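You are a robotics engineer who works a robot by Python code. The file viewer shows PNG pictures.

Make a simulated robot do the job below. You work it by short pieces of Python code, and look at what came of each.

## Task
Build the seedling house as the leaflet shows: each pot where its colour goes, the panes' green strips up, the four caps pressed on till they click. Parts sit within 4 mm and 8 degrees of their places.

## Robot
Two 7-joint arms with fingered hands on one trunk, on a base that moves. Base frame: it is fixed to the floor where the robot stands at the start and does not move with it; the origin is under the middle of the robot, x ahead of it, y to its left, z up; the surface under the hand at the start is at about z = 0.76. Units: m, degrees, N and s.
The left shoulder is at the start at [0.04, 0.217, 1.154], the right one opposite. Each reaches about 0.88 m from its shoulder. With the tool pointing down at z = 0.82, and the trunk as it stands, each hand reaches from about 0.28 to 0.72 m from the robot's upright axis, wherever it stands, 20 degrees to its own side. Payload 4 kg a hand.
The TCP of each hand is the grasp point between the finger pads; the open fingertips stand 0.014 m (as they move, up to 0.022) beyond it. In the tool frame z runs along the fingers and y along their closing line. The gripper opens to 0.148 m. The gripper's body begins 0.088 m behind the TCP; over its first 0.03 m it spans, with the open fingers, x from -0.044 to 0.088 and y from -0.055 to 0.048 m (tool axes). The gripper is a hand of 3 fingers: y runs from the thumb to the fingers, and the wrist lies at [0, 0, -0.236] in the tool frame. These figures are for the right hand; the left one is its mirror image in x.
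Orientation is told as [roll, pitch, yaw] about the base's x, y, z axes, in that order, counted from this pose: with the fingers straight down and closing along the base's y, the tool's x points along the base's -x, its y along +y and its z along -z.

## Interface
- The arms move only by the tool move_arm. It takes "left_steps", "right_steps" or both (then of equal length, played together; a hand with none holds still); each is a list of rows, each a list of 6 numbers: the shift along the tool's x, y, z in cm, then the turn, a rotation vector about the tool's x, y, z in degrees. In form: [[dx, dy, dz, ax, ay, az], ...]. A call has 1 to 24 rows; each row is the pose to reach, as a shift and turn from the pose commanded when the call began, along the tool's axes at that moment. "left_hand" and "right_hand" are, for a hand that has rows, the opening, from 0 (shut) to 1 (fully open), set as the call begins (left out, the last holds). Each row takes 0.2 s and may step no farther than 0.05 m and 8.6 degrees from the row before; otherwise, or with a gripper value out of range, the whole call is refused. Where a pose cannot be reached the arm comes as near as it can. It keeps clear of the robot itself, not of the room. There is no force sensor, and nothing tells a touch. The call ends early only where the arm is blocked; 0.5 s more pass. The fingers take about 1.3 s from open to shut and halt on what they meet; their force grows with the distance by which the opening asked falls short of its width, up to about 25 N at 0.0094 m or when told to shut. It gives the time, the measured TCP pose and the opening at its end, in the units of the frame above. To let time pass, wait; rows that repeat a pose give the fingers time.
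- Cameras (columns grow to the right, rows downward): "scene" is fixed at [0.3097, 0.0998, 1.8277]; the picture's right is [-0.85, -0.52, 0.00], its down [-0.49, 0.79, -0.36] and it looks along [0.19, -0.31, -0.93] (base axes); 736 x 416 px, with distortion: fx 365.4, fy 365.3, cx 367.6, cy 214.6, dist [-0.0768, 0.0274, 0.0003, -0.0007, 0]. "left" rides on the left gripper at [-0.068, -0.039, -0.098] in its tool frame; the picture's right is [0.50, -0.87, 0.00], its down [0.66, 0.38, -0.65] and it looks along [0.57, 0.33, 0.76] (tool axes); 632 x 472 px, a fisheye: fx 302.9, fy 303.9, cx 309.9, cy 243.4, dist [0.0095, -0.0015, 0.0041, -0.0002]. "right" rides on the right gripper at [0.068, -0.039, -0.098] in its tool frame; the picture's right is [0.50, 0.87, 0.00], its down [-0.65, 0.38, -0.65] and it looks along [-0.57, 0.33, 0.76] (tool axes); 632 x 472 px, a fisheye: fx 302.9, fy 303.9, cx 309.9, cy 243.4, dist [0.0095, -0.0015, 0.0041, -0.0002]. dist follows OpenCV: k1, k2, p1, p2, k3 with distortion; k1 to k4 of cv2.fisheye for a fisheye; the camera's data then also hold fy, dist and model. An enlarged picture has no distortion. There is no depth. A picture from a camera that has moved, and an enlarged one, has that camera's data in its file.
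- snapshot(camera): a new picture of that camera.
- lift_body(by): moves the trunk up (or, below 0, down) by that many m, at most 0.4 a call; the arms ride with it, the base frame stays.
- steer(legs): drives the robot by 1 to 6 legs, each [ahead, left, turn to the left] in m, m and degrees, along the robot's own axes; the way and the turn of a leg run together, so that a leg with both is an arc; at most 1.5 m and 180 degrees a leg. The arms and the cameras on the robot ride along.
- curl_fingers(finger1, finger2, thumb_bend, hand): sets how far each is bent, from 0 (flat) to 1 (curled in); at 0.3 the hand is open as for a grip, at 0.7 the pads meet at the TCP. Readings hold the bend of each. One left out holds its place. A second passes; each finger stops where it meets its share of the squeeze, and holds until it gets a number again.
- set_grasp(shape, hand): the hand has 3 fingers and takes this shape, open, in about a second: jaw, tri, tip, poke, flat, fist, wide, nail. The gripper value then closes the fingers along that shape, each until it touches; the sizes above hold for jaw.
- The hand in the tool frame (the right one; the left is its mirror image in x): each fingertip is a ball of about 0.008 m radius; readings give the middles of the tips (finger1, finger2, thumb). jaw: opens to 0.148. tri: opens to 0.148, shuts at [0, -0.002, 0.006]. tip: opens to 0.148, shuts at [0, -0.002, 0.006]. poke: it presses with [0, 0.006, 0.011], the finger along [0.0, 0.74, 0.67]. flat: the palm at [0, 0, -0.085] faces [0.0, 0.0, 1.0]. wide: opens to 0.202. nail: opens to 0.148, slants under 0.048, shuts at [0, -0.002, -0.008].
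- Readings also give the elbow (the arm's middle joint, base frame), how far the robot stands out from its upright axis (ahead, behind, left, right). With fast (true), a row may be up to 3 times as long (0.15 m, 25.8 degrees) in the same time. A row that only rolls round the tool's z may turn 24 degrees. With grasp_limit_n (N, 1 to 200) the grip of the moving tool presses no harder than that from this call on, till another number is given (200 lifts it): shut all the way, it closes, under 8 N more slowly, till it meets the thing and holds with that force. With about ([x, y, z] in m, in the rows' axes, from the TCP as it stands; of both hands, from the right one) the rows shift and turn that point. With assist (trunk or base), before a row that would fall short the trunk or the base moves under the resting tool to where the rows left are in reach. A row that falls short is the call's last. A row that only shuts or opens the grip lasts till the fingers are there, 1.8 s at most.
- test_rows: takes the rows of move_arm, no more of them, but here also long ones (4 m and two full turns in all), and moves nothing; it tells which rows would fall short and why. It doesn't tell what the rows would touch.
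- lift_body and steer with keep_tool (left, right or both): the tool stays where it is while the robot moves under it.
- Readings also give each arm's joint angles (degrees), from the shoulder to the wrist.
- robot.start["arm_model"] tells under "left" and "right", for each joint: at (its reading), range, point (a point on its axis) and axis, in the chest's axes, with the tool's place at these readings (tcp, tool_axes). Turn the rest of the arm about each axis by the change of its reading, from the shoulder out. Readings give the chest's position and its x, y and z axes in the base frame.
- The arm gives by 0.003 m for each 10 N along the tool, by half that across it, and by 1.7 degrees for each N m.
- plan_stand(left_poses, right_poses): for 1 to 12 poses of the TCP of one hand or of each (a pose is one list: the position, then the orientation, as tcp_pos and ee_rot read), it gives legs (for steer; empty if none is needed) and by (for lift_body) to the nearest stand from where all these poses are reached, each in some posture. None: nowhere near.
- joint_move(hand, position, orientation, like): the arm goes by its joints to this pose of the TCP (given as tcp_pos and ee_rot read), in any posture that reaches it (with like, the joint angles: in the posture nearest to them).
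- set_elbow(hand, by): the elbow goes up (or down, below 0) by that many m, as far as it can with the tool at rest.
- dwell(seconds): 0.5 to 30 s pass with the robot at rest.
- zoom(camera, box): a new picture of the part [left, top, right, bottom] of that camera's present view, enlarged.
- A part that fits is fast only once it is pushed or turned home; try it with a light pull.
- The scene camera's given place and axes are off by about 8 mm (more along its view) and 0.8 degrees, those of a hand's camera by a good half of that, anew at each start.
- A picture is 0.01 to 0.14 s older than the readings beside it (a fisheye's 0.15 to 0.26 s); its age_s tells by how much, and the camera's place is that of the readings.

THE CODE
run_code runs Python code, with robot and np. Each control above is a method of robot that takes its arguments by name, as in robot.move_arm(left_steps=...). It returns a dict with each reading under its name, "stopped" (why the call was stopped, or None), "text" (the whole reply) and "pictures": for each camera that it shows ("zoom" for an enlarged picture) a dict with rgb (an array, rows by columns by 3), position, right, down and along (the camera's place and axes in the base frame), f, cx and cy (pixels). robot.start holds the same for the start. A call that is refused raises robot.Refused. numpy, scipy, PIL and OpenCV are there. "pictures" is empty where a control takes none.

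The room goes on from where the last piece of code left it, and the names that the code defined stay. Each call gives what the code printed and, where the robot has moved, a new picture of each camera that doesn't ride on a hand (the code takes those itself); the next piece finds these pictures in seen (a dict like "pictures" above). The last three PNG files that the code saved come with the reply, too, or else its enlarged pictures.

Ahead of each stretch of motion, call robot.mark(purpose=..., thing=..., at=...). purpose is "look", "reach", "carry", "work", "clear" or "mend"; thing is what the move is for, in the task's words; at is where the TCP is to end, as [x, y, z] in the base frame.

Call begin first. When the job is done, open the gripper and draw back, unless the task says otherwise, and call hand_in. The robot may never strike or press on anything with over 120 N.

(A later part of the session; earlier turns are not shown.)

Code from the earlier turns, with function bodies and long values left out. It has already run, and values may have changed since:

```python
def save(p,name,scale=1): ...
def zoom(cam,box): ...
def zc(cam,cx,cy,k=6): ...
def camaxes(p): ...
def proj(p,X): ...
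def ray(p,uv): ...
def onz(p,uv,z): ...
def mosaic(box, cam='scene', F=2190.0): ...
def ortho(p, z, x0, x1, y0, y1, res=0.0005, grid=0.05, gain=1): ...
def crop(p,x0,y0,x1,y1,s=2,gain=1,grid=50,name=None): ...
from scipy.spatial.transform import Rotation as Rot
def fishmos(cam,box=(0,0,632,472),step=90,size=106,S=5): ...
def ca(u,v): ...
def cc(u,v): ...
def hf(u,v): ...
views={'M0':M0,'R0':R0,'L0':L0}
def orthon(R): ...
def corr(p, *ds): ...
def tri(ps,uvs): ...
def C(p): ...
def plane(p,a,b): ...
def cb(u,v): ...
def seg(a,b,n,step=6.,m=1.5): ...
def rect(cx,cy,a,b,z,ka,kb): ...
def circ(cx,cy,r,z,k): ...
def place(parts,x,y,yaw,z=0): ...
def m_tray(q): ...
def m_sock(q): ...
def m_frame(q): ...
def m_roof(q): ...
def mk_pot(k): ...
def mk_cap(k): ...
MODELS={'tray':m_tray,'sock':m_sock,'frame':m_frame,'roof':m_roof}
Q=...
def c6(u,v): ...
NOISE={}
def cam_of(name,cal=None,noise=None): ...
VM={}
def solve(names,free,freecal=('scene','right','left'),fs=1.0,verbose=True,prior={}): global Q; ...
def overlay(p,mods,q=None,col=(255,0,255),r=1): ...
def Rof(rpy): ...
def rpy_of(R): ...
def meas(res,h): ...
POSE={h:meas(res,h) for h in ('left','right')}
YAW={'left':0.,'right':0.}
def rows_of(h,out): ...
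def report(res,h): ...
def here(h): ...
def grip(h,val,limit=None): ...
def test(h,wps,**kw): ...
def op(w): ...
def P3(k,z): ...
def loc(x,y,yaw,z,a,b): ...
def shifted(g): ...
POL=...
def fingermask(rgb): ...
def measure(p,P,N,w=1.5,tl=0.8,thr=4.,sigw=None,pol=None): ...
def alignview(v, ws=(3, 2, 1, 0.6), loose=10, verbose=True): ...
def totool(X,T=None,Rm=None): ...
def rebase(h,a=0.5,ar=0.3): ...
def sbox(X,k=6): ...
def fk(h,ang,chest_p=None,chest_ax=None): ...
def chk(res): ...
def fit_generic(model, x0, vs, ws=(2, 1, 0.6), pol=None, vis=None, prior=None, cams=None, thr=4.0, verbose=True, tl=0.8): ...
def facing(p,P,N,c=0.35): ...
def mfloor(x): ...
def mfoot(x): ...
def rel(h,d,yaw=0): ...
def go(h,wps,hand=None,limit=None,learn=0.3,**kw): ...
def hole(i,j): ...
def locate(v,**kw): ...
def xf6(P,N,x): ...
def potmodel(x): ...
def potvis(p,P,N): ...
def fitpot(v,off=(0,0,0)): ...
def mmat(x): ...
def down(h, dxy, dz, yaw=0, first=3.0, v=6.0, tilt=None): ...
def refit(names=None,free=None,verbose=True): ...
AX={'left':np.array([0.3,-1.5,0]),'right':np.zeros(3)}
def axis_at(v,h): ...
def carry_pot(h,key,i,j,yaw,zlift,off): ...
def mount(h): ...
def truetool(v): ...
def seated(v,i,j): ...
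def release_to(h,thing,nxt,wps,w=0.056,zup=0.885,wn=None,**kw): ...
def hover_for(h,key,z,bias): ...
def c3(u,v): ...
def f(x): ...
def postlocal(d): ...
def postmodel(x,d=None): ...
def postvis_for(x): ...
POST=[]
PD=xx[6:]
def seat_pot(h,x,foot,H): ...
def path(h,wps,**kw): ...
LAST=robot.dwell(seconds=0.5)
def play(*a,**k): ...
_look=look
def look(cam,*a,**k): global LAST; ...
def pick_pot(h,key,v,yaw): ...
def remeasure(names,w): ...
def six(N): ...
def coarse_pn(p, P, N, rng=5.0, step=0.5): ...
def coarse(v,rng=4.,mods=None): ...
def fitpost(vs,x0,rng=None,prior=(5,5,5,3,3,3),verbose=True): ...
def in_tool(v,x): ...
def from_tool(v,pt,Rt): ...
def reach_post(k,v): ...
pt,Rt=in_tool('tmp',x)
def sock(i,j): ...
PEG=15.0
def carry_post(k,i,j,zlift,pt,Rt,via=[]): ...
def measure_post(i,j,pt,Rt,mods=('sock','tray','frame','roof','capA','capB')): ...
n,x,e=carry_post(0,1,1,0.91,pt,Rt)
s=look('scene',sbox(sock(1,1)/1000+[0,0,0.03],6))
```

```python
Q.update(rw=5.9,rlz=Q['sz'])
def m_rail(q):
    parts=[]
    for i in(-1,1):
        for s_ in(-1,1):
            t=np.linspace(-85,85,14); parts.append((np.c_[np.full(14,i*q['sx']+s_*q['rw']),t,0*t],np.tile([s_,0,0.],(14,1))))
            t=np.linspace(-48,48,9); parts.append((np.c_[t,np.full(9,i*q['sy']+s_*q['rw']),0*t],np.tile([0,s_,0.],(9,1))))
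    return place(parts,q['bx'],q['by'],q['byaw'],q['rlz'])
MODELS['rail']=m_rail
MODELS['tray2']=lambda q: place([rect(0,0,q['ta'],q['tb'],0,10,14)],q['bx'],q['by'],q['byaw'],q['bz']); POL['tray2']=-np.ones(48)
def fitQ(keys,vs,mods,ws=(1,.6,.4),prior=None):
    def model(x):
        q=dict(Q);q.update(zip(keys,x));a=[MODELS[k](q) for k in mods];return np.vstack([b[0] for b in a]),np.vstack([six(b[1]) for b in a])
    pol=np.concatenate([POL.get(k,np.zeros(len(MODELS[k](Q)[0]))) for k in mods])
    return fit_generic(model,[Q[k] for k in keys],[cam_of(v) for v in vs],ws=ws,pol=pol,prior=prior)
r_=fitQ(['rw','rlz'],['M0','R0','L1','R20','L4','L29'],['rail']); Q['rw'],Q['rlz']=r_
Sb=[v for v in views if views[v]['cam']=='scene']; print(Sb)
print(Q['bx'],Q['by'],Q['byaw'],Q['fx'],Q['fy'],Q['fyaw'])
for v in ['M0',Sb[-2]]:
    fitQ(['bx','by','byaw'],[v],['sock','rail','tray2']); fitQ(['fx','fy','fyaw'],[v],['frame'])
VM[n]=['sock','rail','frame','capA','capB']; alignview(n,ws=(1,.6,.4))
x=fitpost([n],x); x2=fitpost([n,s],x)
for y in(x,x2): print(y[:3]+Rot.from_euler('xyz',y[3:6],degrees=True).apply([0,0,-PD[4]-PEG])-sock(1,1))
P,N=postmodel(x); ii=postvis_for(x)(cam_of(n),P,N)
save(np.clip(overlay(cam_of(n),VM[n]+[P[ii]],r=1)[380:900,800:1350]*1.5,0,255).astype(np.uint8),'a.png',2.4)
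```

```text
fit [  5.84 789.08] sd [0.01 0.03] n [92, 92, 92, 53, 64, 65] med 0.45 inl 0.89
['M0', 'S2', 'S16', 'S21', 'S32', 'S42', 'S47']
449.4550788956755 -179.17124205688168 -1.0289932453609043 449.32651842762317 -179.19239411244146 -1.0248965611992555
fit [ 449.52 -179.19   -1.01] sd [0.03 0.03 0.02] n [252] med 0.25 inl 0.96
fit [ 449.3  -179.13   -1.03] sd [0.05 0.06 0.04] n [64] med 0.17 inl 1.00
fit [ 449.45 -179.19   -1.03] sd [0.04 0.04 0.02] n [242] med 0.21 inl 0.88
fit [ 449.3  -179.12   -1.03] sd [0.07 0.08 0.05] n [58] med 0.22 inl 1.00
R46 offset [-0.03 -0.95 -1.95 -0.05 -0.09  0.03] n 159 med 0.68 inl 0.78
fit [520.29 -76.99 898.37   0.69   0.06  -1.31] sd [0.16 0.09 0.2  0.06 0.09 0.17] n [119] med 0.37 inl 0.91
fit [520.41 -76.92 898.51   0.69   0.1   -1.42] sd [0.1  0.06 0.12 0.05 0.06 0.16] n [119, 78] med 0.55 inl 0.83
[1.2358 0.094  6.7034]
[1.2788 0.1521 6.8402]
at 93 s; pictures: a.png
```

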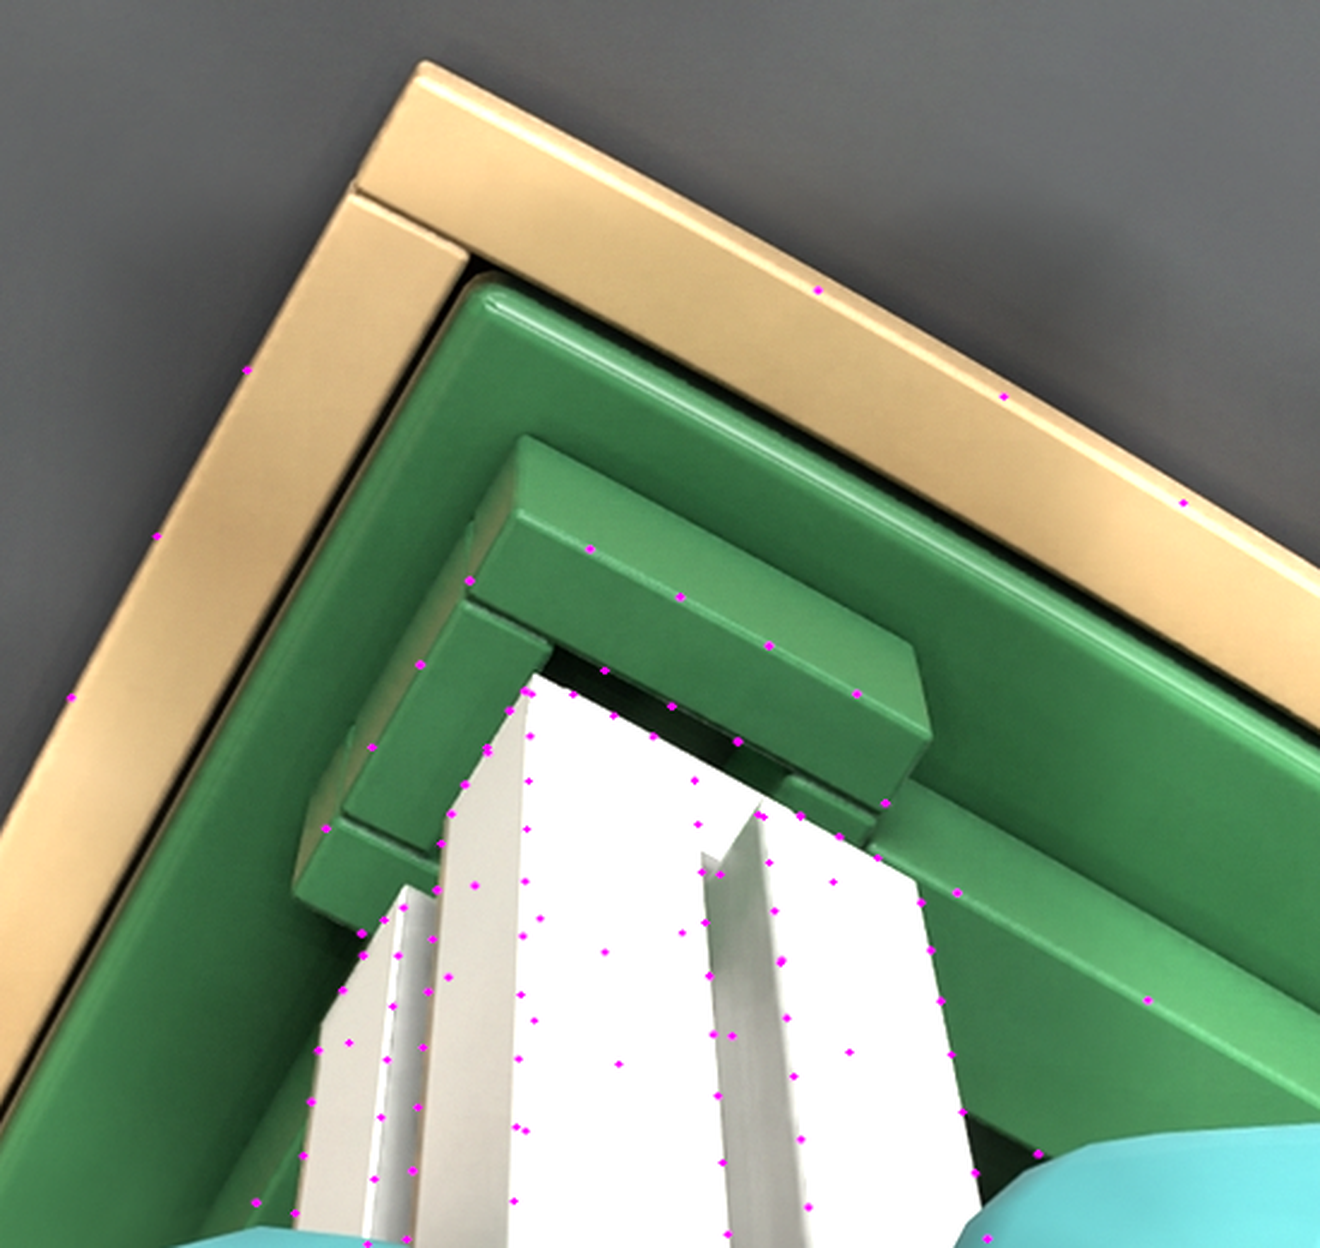

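```python
def Rx6(x): return Rot.from_euler('xyz',x[3:6],degrees=True).as_matrix()
def aim(h,v,x,xd):
    # commanded tool pose that takes a held part from pose x to xd
    T,R=truetool(v); T=T*1000; D=Rx6(xd)@Rx6(x).T
    dT=np.array(xd[:3])+D@(T-x[:3])-T
    o=np.r_[POSE[h][0]+dT/1000,rpy_of(D@POSE[h][1])]; o[5]+=360*np.round((YAW[h]-o[5])/360); return o
def lower(h,o_end,heights,**kw):
    rows=[]
    for z in heights: o=o_end.copy(); o[2]+=z/1000; rows.append(o)
    return play(h,np.array(rows),**kw)
def post_goal(i,j):
    Sx=sock(i,j); return np.r_[Sx[:2],Sx[2]+PD[4],0,0,Q['byaw']]
PM=['sock','rail','frame','capA','capB','roof']
oe=aim('right',n,x2,post_goal(1,1)); print(oe-here('right'))
lower('right',oe,[20,18,16,13.5,11])
pt,Rt=in_tool(n,x)
n,x,e=measure_post(1,1,pt,Rt,PM)
```

```text
[-0.0014  0.0009 -0.0218  0.6883  0.0908  0.3912]
right t=94.2 tcp [ 0.517  -0.0812  0.8721] [0.5, -0.1, 179.4] err mm [-0.9 -1.1  0.5] deg [0.19 0.19 0.01] w 0.0229 stopped: None
R48 offset [-1.1  -0.8  -3.49 -0.06 -0.01 -0.04] n 166 med 0.61 inl 0.79
  true - read (world mm) [1.99 2.39 2.1 ]
fit [518.29 -76.27 888.72  -0.08  -0.15  -0.97] sd [0.16 0.09 0.2  0.05 0.09 0.16] n [120] med 0.32 inl 0.88
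in tool [ -1.29  -2.14 -16.77] tip-socket [-0.44 -0.56 -2.95] tilt [-0.08 -0.15] yaw err 0.06
at 95 s; pictures: scene, a.png
```

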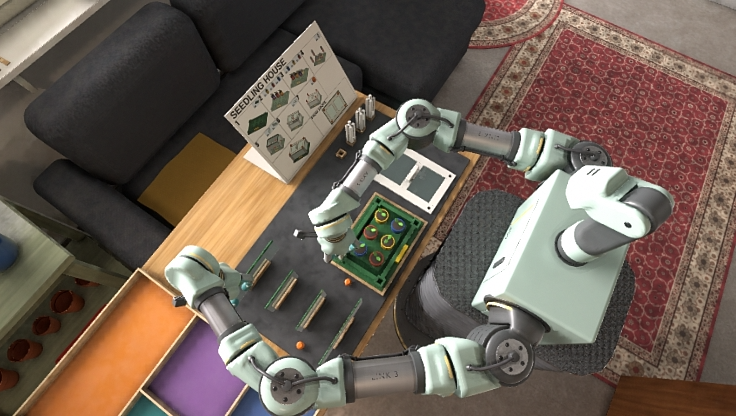

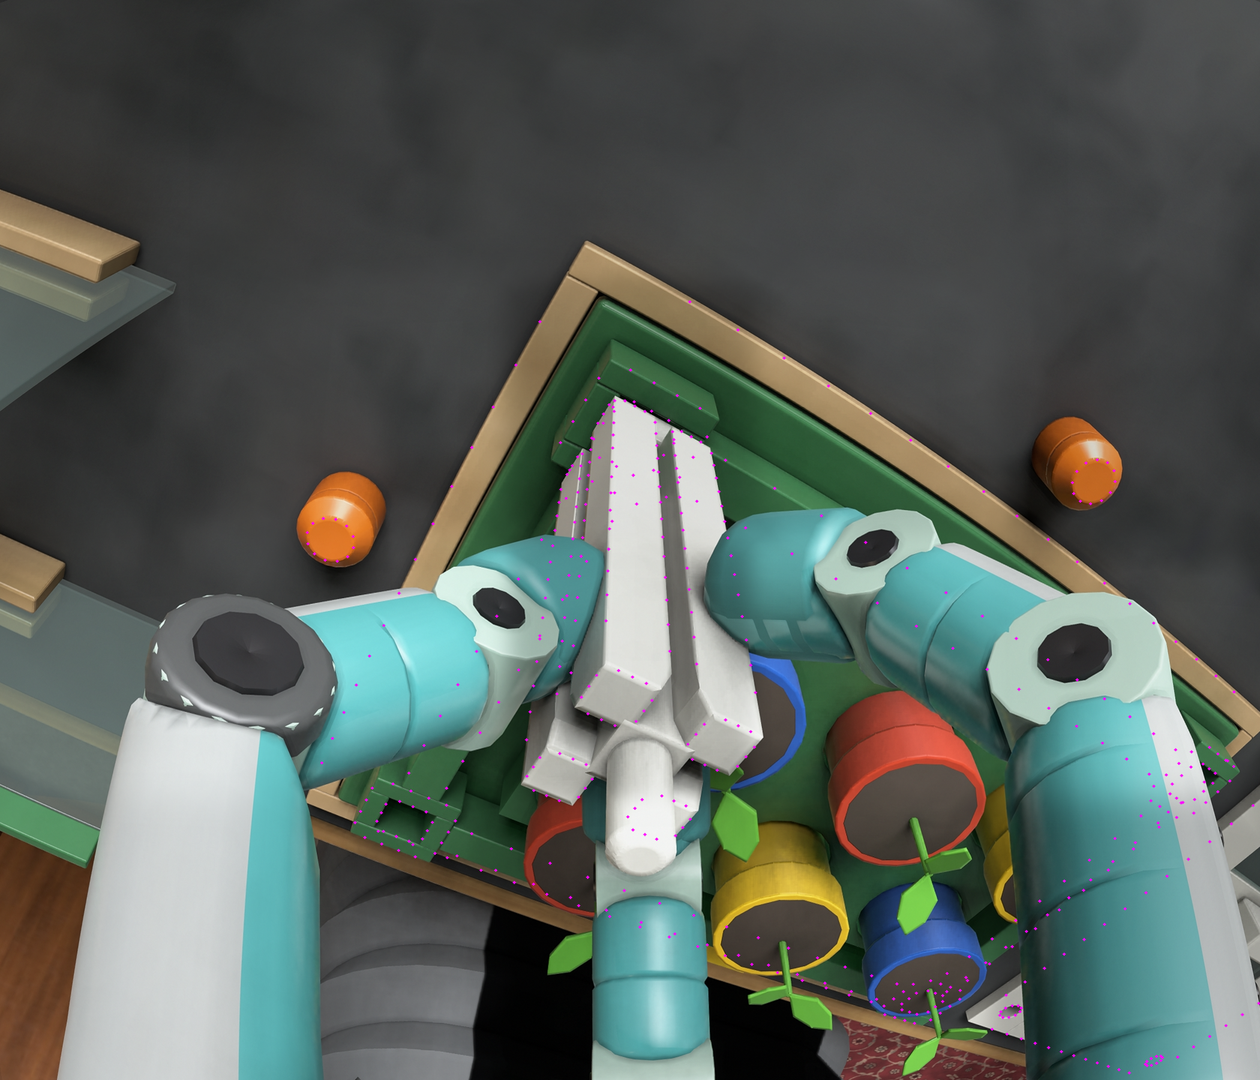

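```python
oe=aim('right',n,x,post_goal(1,1)); print(oe-here('right'))
lower('right',oe,[10.5,8,5,2,-0.7])
pt,Rt=in_tool(n,x)
n,x,e=measure_post(1,1,pt,Rt,PM); print('above seat',x[2]-post_goal(1,1)[2])
```

```text
[ 0.0006  0.0004 -0.0121 -0.0765 -0.1454 -0.0554]
right t=95.9 tcp [ 0.5181 -0.0806  0.8608] [0.4, -0.2, 179.4] err mm [-0.4 -1.   2. ] deg [0.21 0.14 0.07] w 0.0222 stopped: None
R49 offset [-1.07 -2.23 -2.78  0.03  0.04  0.03] n 153 med 0.56 inl 0.81
  true - read (world mm) [2.53 2.66 0.62]
fit [519.16 -76.14 876.63  -0.06  -0.04  -0.9 ] sd [0.14 0.09 0.18 0.05 0.07 0.15] n [119] med 0.22 inl 0.90
in tool [ -1.18  -2.03 -16.88] tip-socket [  0.24  -0.42 -15.05] tilt [-0.06 -0.04] yaw err 0.13
above seat -0.04856957355616487
at 96 s; pictures: scene, a.png
```

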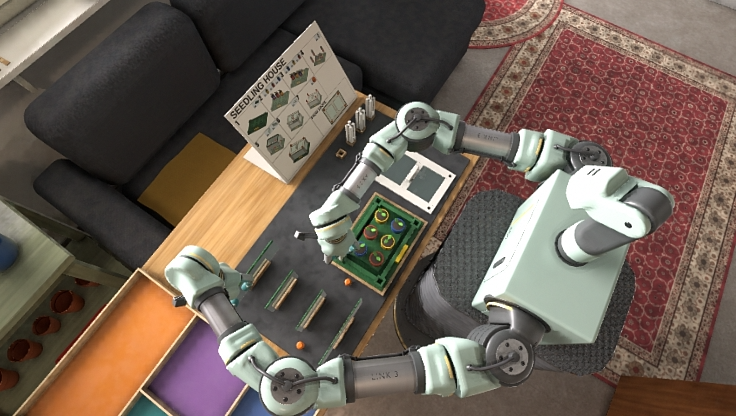

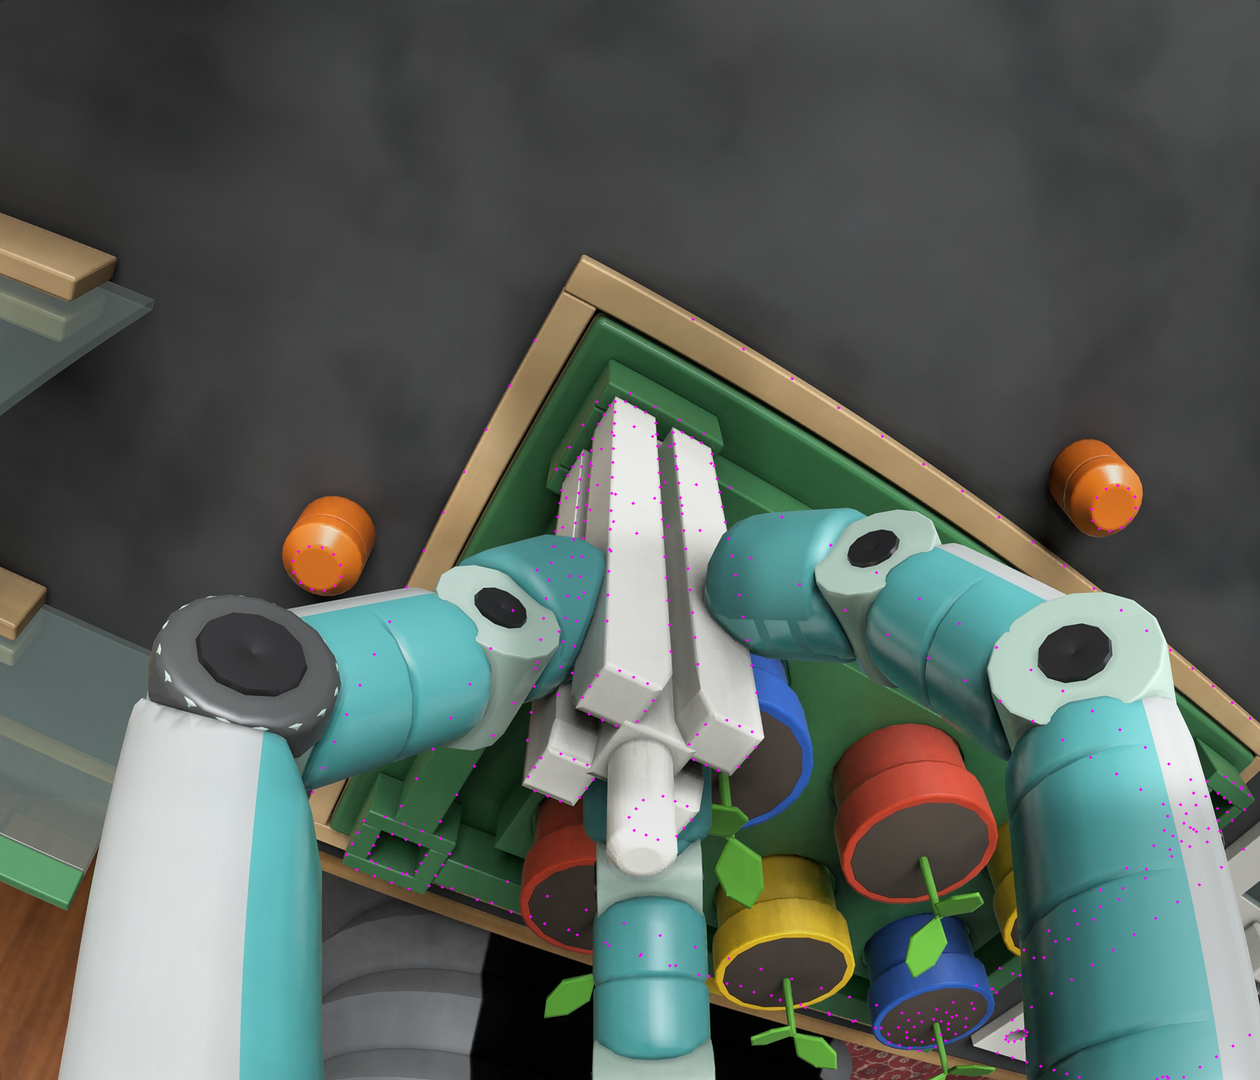

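```python
PB=np.array([0.27,-5.14]); ZG=0.8537
def next_post(k):
    p0=here('right')[:3]; t=np.r_[(POST[k][:2]+PB)/1000,0.908]
    robot.mark(purpose='clear',thing='post',at=[float(p0[0]),float(p0[1]),0.93])
    grip('right',op(0.044))
    robot.mark(purpose='reach',thing='post',at=[float(t[0]),float(t[1]),ZG])
    go('right',[([p0[0],p0[1],0.945],YAW['right']),([t[0],t[1],0.945],179),(t,[0.25,0,179.1])],blend=0.025,vstart=0.012,vend=0.008,learn=0)
    n=_look('right',(140,40,480,360),['post%d'%i for i in range(k,4)]+['roof','capD']); locate(n)
    x=fitpost([n],POST[k]); print('post moved by',(x-POST[k]).round(2)); save(overlay(cam_of(n),VM[n],r=2),'a.png',0.6)
    return n
n=next_post(1)
s=look('scene',sbox(sock(1,1)/1000+[0,0,0.04],6)); y=fitpost([s,'L8'][:1],post_goal(1,1),prior=(3,3,.3,1,1,3)); print(y-post_goal(1,1)); save(views[s],'b.png',1.5)
```

```text
right t=98.0 tcp [ 0.519  -0.0844  0.8604] [0.5, -0.2, 179.2] err mm [ 0.5 -4.8  1.6] deg [ 0.11  0.14 -0.13] w 0.0462 stopped: None
right t=101.6 tcp [ 0.7094 -0.4384  0.907 ] [0.1, 0.1, 179.2] err mm [ 0.3 -0.3 -1. ] deg [ 0.15 -0.1   0.1 ] w 0.0456 stopped: None
R50 offset [-2.93 -0.99 -2.23  0.01 -0.04 -0.13] n 334 med 0.40 inl 0.84
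  true - read (world mm) [0.5  3.64 1.03]
fit [ 708.5  -433.09  867.55    0.06   -0.08   -0.96] sd [0.11 0.07 0.23 0.04 0.06 0.11] n [157] med 0.20 inl 0.94
post moved by [-0.31 -0.14 -0.49  0.05 -0.19  0.09]
fit [519.48 -75.25 876.73   0.01   0.16  -1.05] sd [0.11 0.09 0.32 0.08 0.09 0.3 ] n [157] med 0.48 inl 0.94
[ 0.4966  0.5936  0.0582  0.0117  0.1576 -0.022 ]
at 102 s; pictures: scene, a.png, b.png
```

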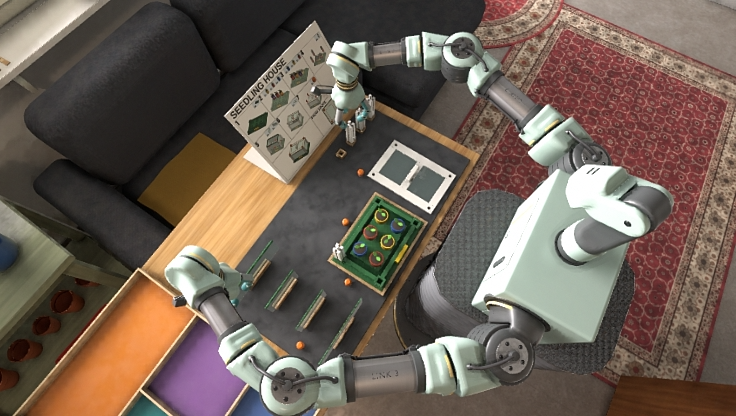

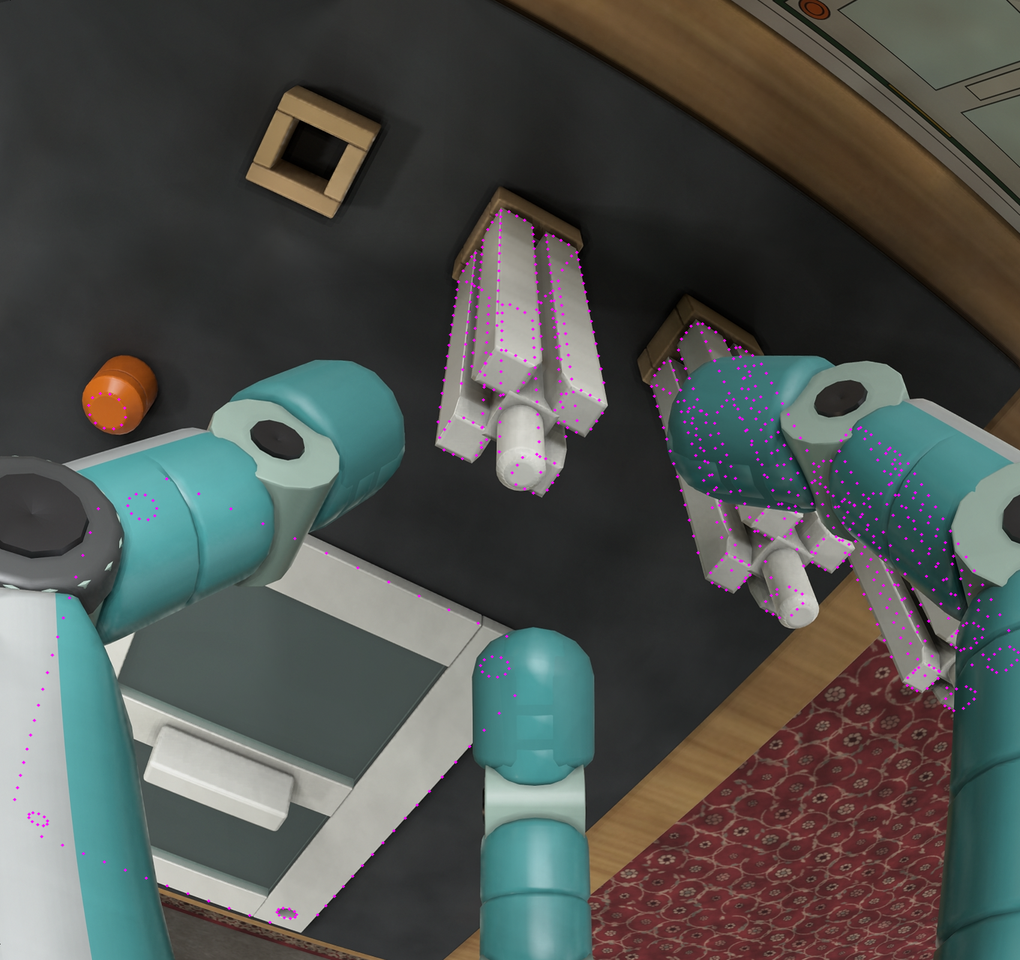

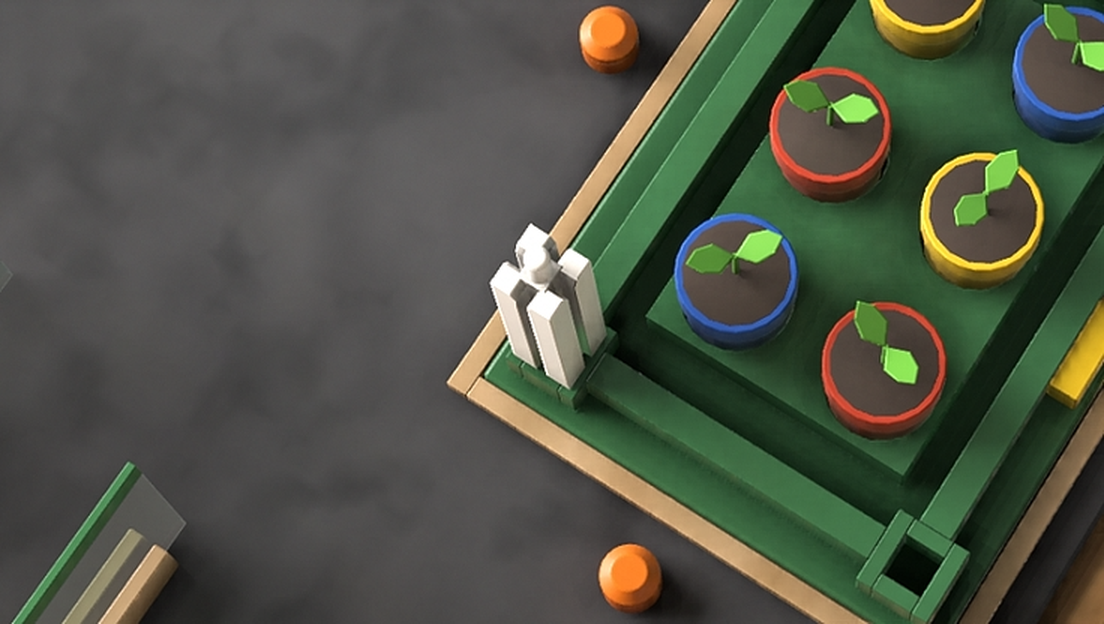

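```python
def take_post(k,v):
    T,R=truetool(v); d=POST[k][:3]-(axis_at(v,'right')+R@[0,-2.9,0]); print('move',d[:2])
    o=rel('right',[d[0],d[1],0]); o[2]=ZG; o1=o.copy(); o1[2]+=0.04
    go('right',[(o1[:3],o[3:]),(o[:3],o[3:])],blend=0.01,vend=0.008,vstart=0.012,learn=0)
    n=_look('right',(200,100,420,350),name='tmp'); x=fitpost(['tmp'],POST[k],rng=5); save(views[n],'c.png',0.6)
    off=in_tool('tmp',x)[0]-AX['right']-[0,-2.9,0]; print('off',off)
    assert np.hypot(*off[:2])<2
    play('right',np.array([here('right')]*3),hand=0.0,limit=18); print(LAST['right_fingertips'])
    n=_look('right',(200,100,420,350),name='tmp'); x=fitpost(['tmp'],x,rng=3); save(views[n],'c.png',0.6)
    assert np.abs(x[3:5]).max()<2.5
    return in_tool('tmp',x)
def carry_post(k,i,j,zlift,pt,Rt,bias=(-1.0,0.3,-1.5)):
    p0=here('right')[:3]; Sx=sock(i,j)
    t=p0+(np.r_[Sx[:2],Sx[2]+PEG+5+PD[4]]-POST[k][:3]+bias)/1000; ori=here('right')[3:]
    robot.mark(purpose='carry',thing='post',at=[float(t[0]),float(t[1]),float(t[2]-0.02)])
    go('right',[([p0[0],p0[1],zlift],ori),([t[0],t[1],zlift],ori),(t,ori)],blend=0.025,vend=0.008,vstart=0.008,learn=0)
    return measure_post(i,j,pt,Rt,PM)
pt,Rt=take_post(1,n)
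n,x,e=carry_post(1,-1,1,0.958,pt,Rt)
```

```text
move [-0.0601 -0.8125]
right t=103.1 tcp [ 0.7092 -0.4384  0.8536] [0.1, 0.1, 179.2] err mm [ 0.2  0.5 -0.1] deg [ 0.15 -0.1   0.1 ] w 0.0456 stopped: None
fit [ 707.8  -437.17  865.83   -0.14   -0.05   -0.86] sd [0.14 0.08 0.17 0.05 0.07 0.13] n [150] med 0.22 inl 0.96
off [ -0.5551  -0.6358 -14.5612]
right t=105.1 tcp [ 0.7091 -0.4388  0.8534] [0.1, 0.1, 179.2] err mm [ 0.1  0.1 -0.3] deg [ 0.15 -0.1   0.1 ] w 0.0238 stopped: None
[[0.0154, 0.0067, 0.0037], [-0.0153, 0.0067, 0.0054], [-0.0001, -0.0145, 0.0038]]
fit [ 708.78 -438.25  867.9     0.6     0.26   -0.18] sd [0.17 0.1  0.2  0.06 0.09 0.13] n [123] med 0.25 inl 0.94
right t=109.3 tcp [ 0.3823 -0.0802  0.8809] [0.1, 0.1, 179.1] err mm [-0.6 -1.1  0.1] deg [ 0.15 -0.1   0.  ] w 0.0235 stopped: None
R54 offset [ 0.47 -1.12 -1.94  0.07 -0.06 -0.01] n 94 med 0.82 inl 0.78
  true - read (world mm) [2.08 0.62 0.74]
fit [384.73 -76.65 898.04   0.54   0.19   0.35] sd [0.17 0.1  0.23 0.06 0.09 0.16] n [120] med 0.27 inl 0.88
in tool [ -0.63  -1.48 -16.71] tip-socket [ 0.7  -2.28  6.37] tilt [0.54 0.19] yaw err 1.38
at 110 s; pictures: scene, c.png, a.png
```

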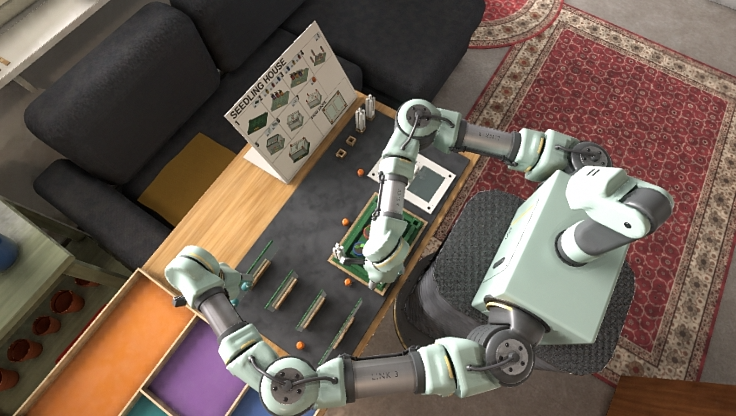

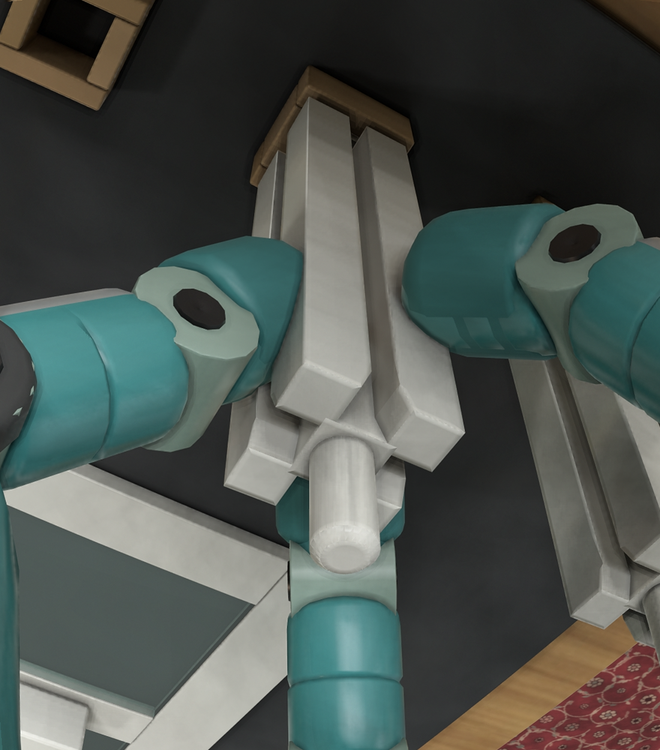

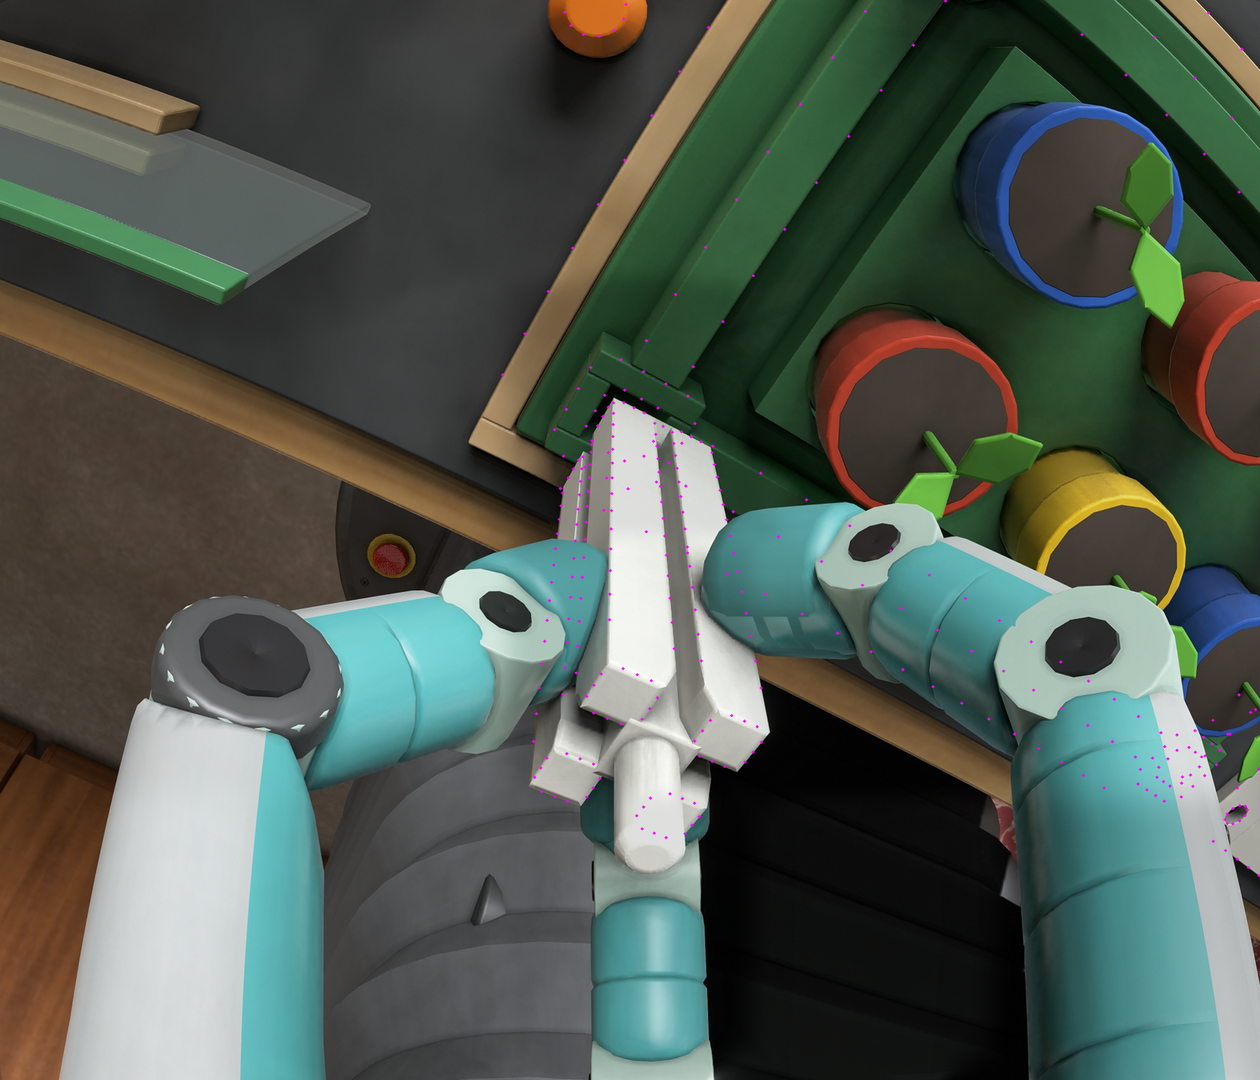

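```python
Sall=Sb[-2]; SP={}
for ij in ((1,1),(1,0),(1,-1),(-1,1),(-1,0),(-1,-1)):
    H=hole(*ij)*1000
    SP[ij]=fit_generic(lambda x:place([circ(0,0,Q['pri'],0,32),circ(0,0,Q['pr'],0,32)],x[0],x[1],0,817.1),H[:2],[cam_of(Sall)],ws=(1.5,1,.6),pol=np.r_[np.ones(32),-np.ones(32)],verbose=False)
def m_pots(q):
    a=[place([circ(0,0,q['pri'],0,16),circ(0,0,q['pr'],0,16)],p[0],p[1],0,817.1) for p in SP.values()]
    return np.vstack([b[0] for b in a]),np.vstack([b[1] for b in a])
MODELS['pots']=m_pots; POL['pots']=np.tile(np.r_[np.ones(16),-np.ones(16)],6)
PM=['sock','rail','frame','capA','capB','roof','pots']
VM[n]=PM; alignview(n,ws=(1,.6,.4)); x=fitpost([n],x)
def tiperr(y,i,j): return y[:3]+Rx6(y)@[0,0,-PD[4]-PEG]-sock(i,j)
print(tiperr(x,-1,1))
def hbox(cam,X,half=60):
    p=C(dict(robot.snapshot(camera=cam)['pictures'][cam],cam=cam)); u=proj(p,X)[0]
    u=[int(np.clip(u[0],half,632-half)),int(np.clip(u[1],half,472-half))]; return (u[0]-half,u[1]-half,u[0]+half,u[1]+half)
nl=look('left',hbox('left',sock(-1,1)/1000+[0.03,0,0.02],90),['sock','rail','frame','capB','pots']); NOISE[nl]=NOISE['L8'].copy(); alignview(nl,ws=(1,.6,.4))
P,N=postmodel(x); ii=postvis_for(x)(cam_of(nl),P,N)
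im=overlay(cam_of(nl),[P[ii]]); u=proj(cam_of(nl),sock(-1,1)/1000)[0].astype(int)
save(np.clip(im[max(0,u[1]-100):u[1]+200,max(0,u[0]-200):u[0]+200]*1.4,0,255).astype(np.uint8),'b.png',3)
```

```text
R54 offset [ 0.38 -0.92 -1.82  0.14 -0.06  0.07] n 193 med 0.67 inl 0.81
fit [384.57 -76.63 898.     0.52   0.11   0.29] sd [0.17 0.1  0.23 0.06 0.09 0.16] n [120] med 0.27 inl 0.88
[ 0.68   -2.2916  6.3336]
L55 offset [-1.85 -0.93  0.92  0.04  0.17 -0.12] n 161 med 0.94 inl 0.76
at 110 s; pictures: b.png
```

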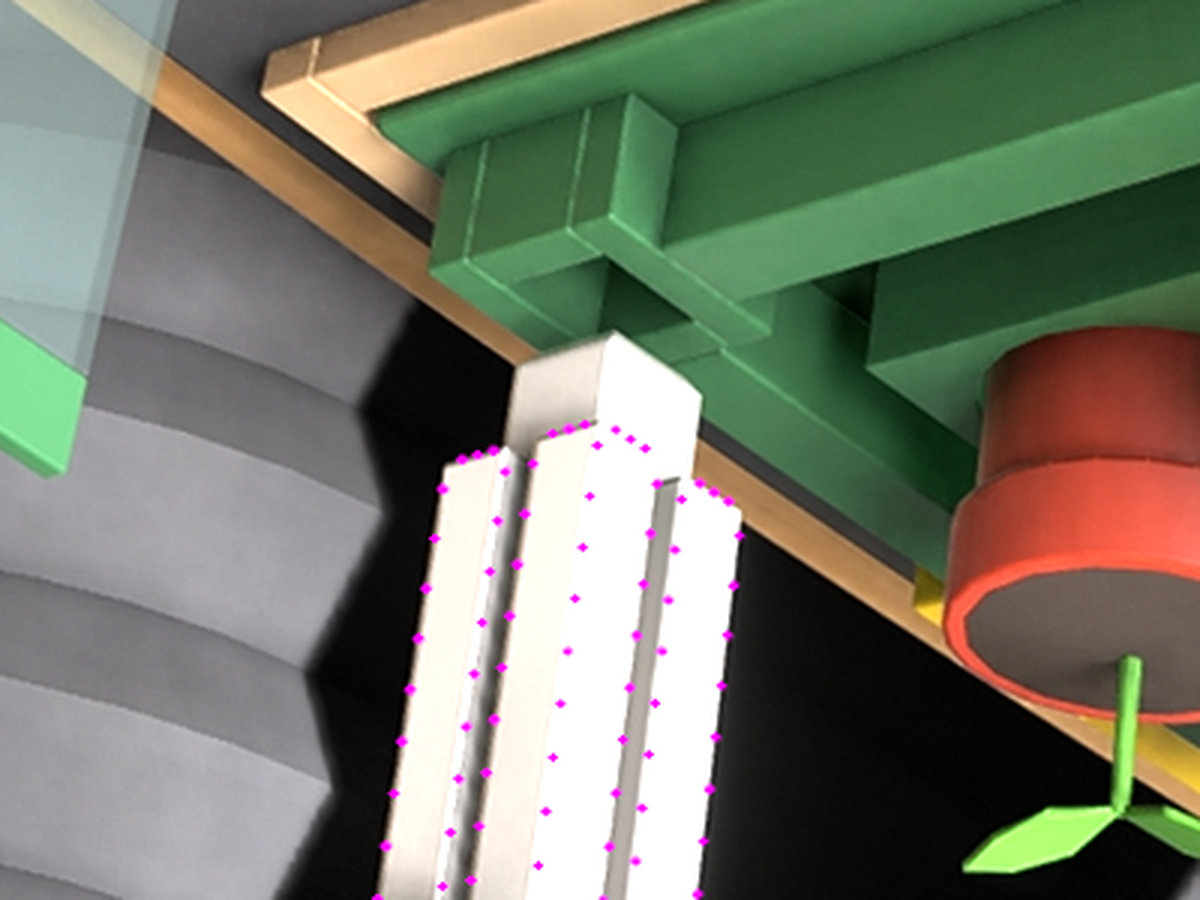

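```python
def seat_post(i,j,n,x):
    oe=aim('right',n,x,post_goal(i,j)); print((oe-here('right')).round(4))
    lower('right',oe,[19.5,18,16,13.5,10,6.5,3,-0.7])
    pt,Rt=in_tool(n,x)
    n,x,e=measure_post(i,j,pt,Rt,PM); print('above seat',x[2]-post_goal(i,j)[2]); return n,x,e
n,x,e=seat_post(-1,1,n,x)
```

```text
[-0.0009  0.0031 -0.0213  0.5172  0.1246 -1.3214]
right t=111.7 tcp [ 0.3813 -0.0764  0.8605] [0.6, 0.2, 177.9] err mm [-0.7 -0.4  1.7] deg [ 0.16 -0.08  0.12] w 0.0236 stopped: None
R56 offset [ 0.07 -0.02 -2.53  0.12 -0.19  0.07] n 141 med 0.64 inl 0.77
  true - read (world mm) [1.51 0.75 1.9 ]
fit [383.81 -73.02 876.8   -0.06  -0.02  -0.78] sd [0.16 0.09 0.21 0.05 0.08 0.16] n [121] med 0.32 inl 0.89
in tool [ -0.58  -1.33 -16.95] tip-socket [  0.15   0.29 -14.88] tilt [-0.06 -0.02] yaw err 0.25
above seat 0.12016349886766875
at 112 s; pictures: scene, a.png
```

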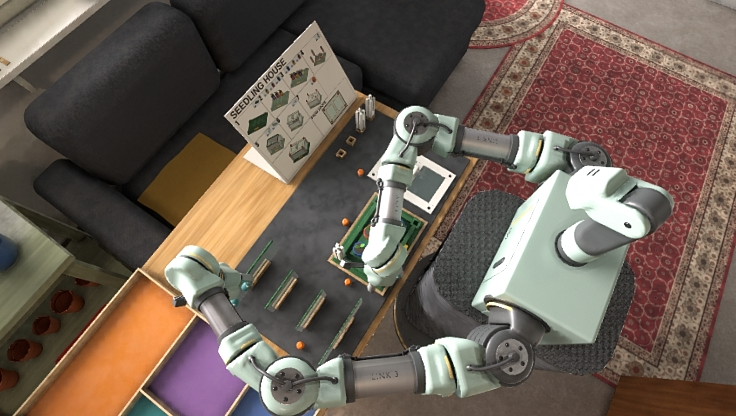

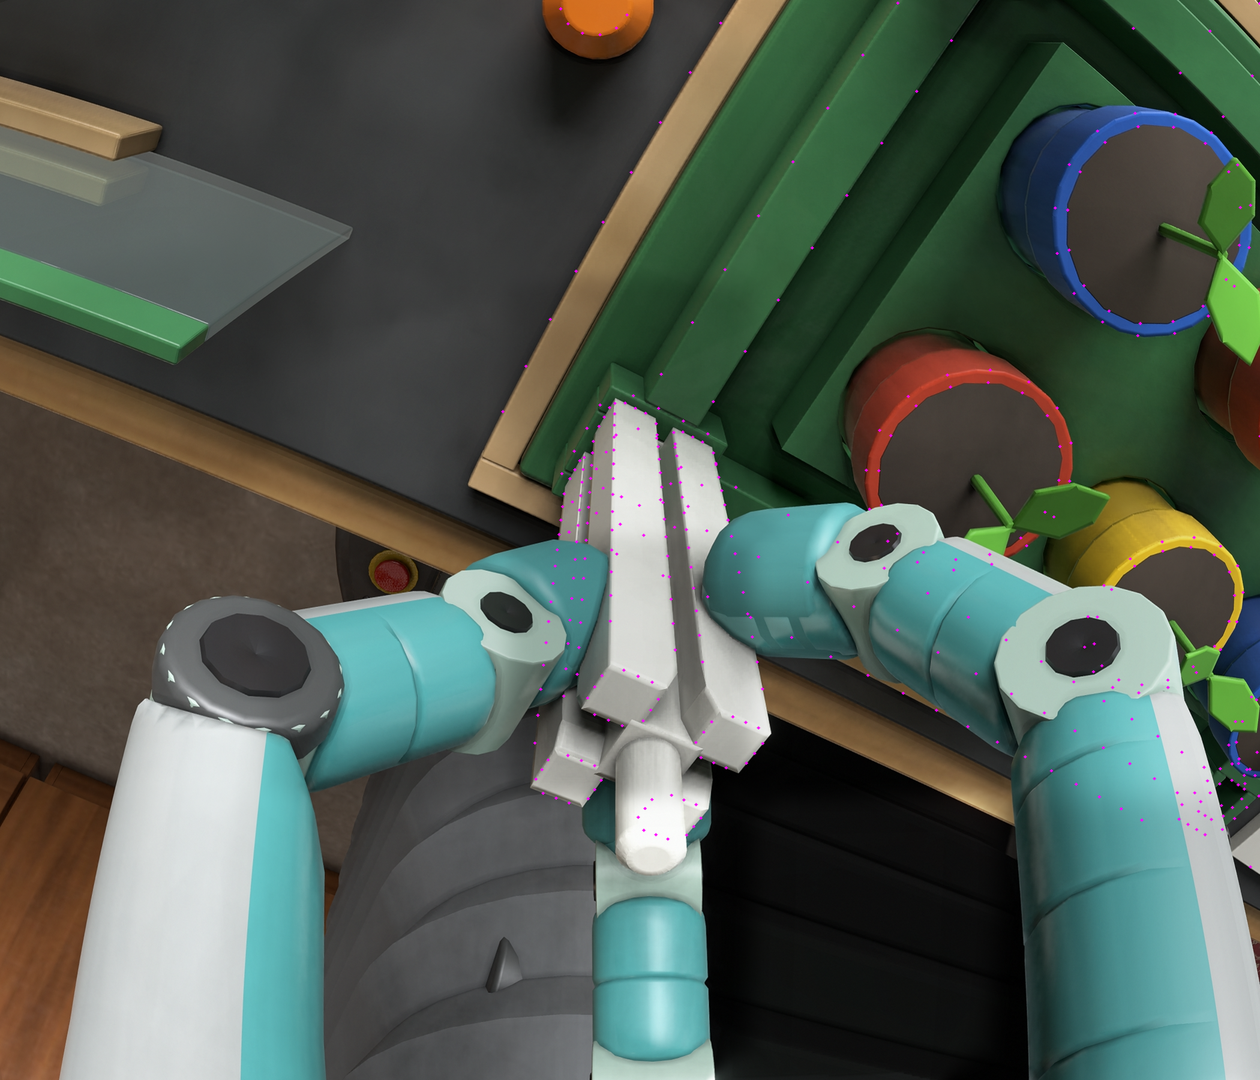

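```python
PB=np.array([0.2,-5.6])
n=next_post(2)
pt,Rt=take_post(2,n)
n,x,e=carry_post(2,-1,-1,0.915,pt,Rt,bias=(-1.2,1.8,-1.5))
```

```text
right t=113.8 tcp [ 0.3805 -0.081   0.8602] [0.8, 0.1, 177.6] err mm [-1.5 -5.   1.4] deg [-0.03  0.03 -0.18] w 0.0444 stopped: None
right t=117.9 tcp [ 0.7063 -0.498   0.9069] [0.0, -0.1, 179.0] err mm [-1.6  0.3 -1.1] deg [ 0.25  0.1  -0.1 ] w 0.0439 stopped: None
R57 offset [-2.03  0.99 -4.19  0.01 -0.07 -0.08] n 284 med 0.34 inl 0.89
  true - read (world mm) [0.77 2.74 3.81]
fit [ 707.44 -492.81  867.57    0.01   -0.07   -0.92] sd [0.11 0.07 0.24 0.04 0.06 0.12] n [156] med 0.20 inl 0.94
post moved by [-0.24 -0.12 -0.42  0.04 -0.14  0.16]
move [-0.0531  0.3699]
right t=119.0 tcp [ 0.7077 -0.4966  0.8545] [0.0, -0.1, 179.0] err mm [-0.1  1.3  0.8] deg [ 0.25  0.1  -0.1 ] w 0.0439 stopped: None
fit [ 706.26 -494.41  864.19   -0.04   -0.04   -0.85] sd [0.12 0.07 0.17 0.05 0.06 0.13] n [152] med 0.21 inl 0.97
off [ -1.1378   1.0923 -11.3135]
right t=120.8 tcp [ 0.7076 -0.4967  0.8545] [0.0, -0.1, 179.0] err mm [-0.2  1.2  0.8] deg [ 0.25  0.1  -0.1 ] w 0.0233 stopped: None
[[0.0162, 0.0056, 0.0043], [-0.0159, 0.0056, 0.0039], [0.0003, -0.0124, 0.003]]
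fit [ 708.41 -494.72  868.94   -0.19    0.96   -0.63] sd [0.14 0.08 0.17 0.05 0.07 0.13] n [125] med 0.20 inl 0.93
right t=125.0 tcp [ 0.3794 -0.2886  0.8801] [0.0, -0.1, 179.0] err mm [ 0.5 -2.7 -0.8] deg [ 0.25  0.1  -0.1 ] w 0.023 stopped: None
R60 offset [ 0.07 -0.71 -1.17  0.12 -0.27 -0.17] n 160 med 1.03 inl 0.76
  true - read (world mm) [1.17 0.57 0.42]
fit [ 381.8  -285.17  895.47    0.15    0.66   -0.39] sd [0.15 0.09 0.19 0.05 0.08 0.15] n [123] med 0.31 inl 0.89
in tool [ -0.48  -1.04 -16.06] tip-socket [ 0.69 -2.39  3.8 ] tilt [0.15 0.66] yaw err 0.64
at 126 s; pictures: scene, c.png, a.png
```

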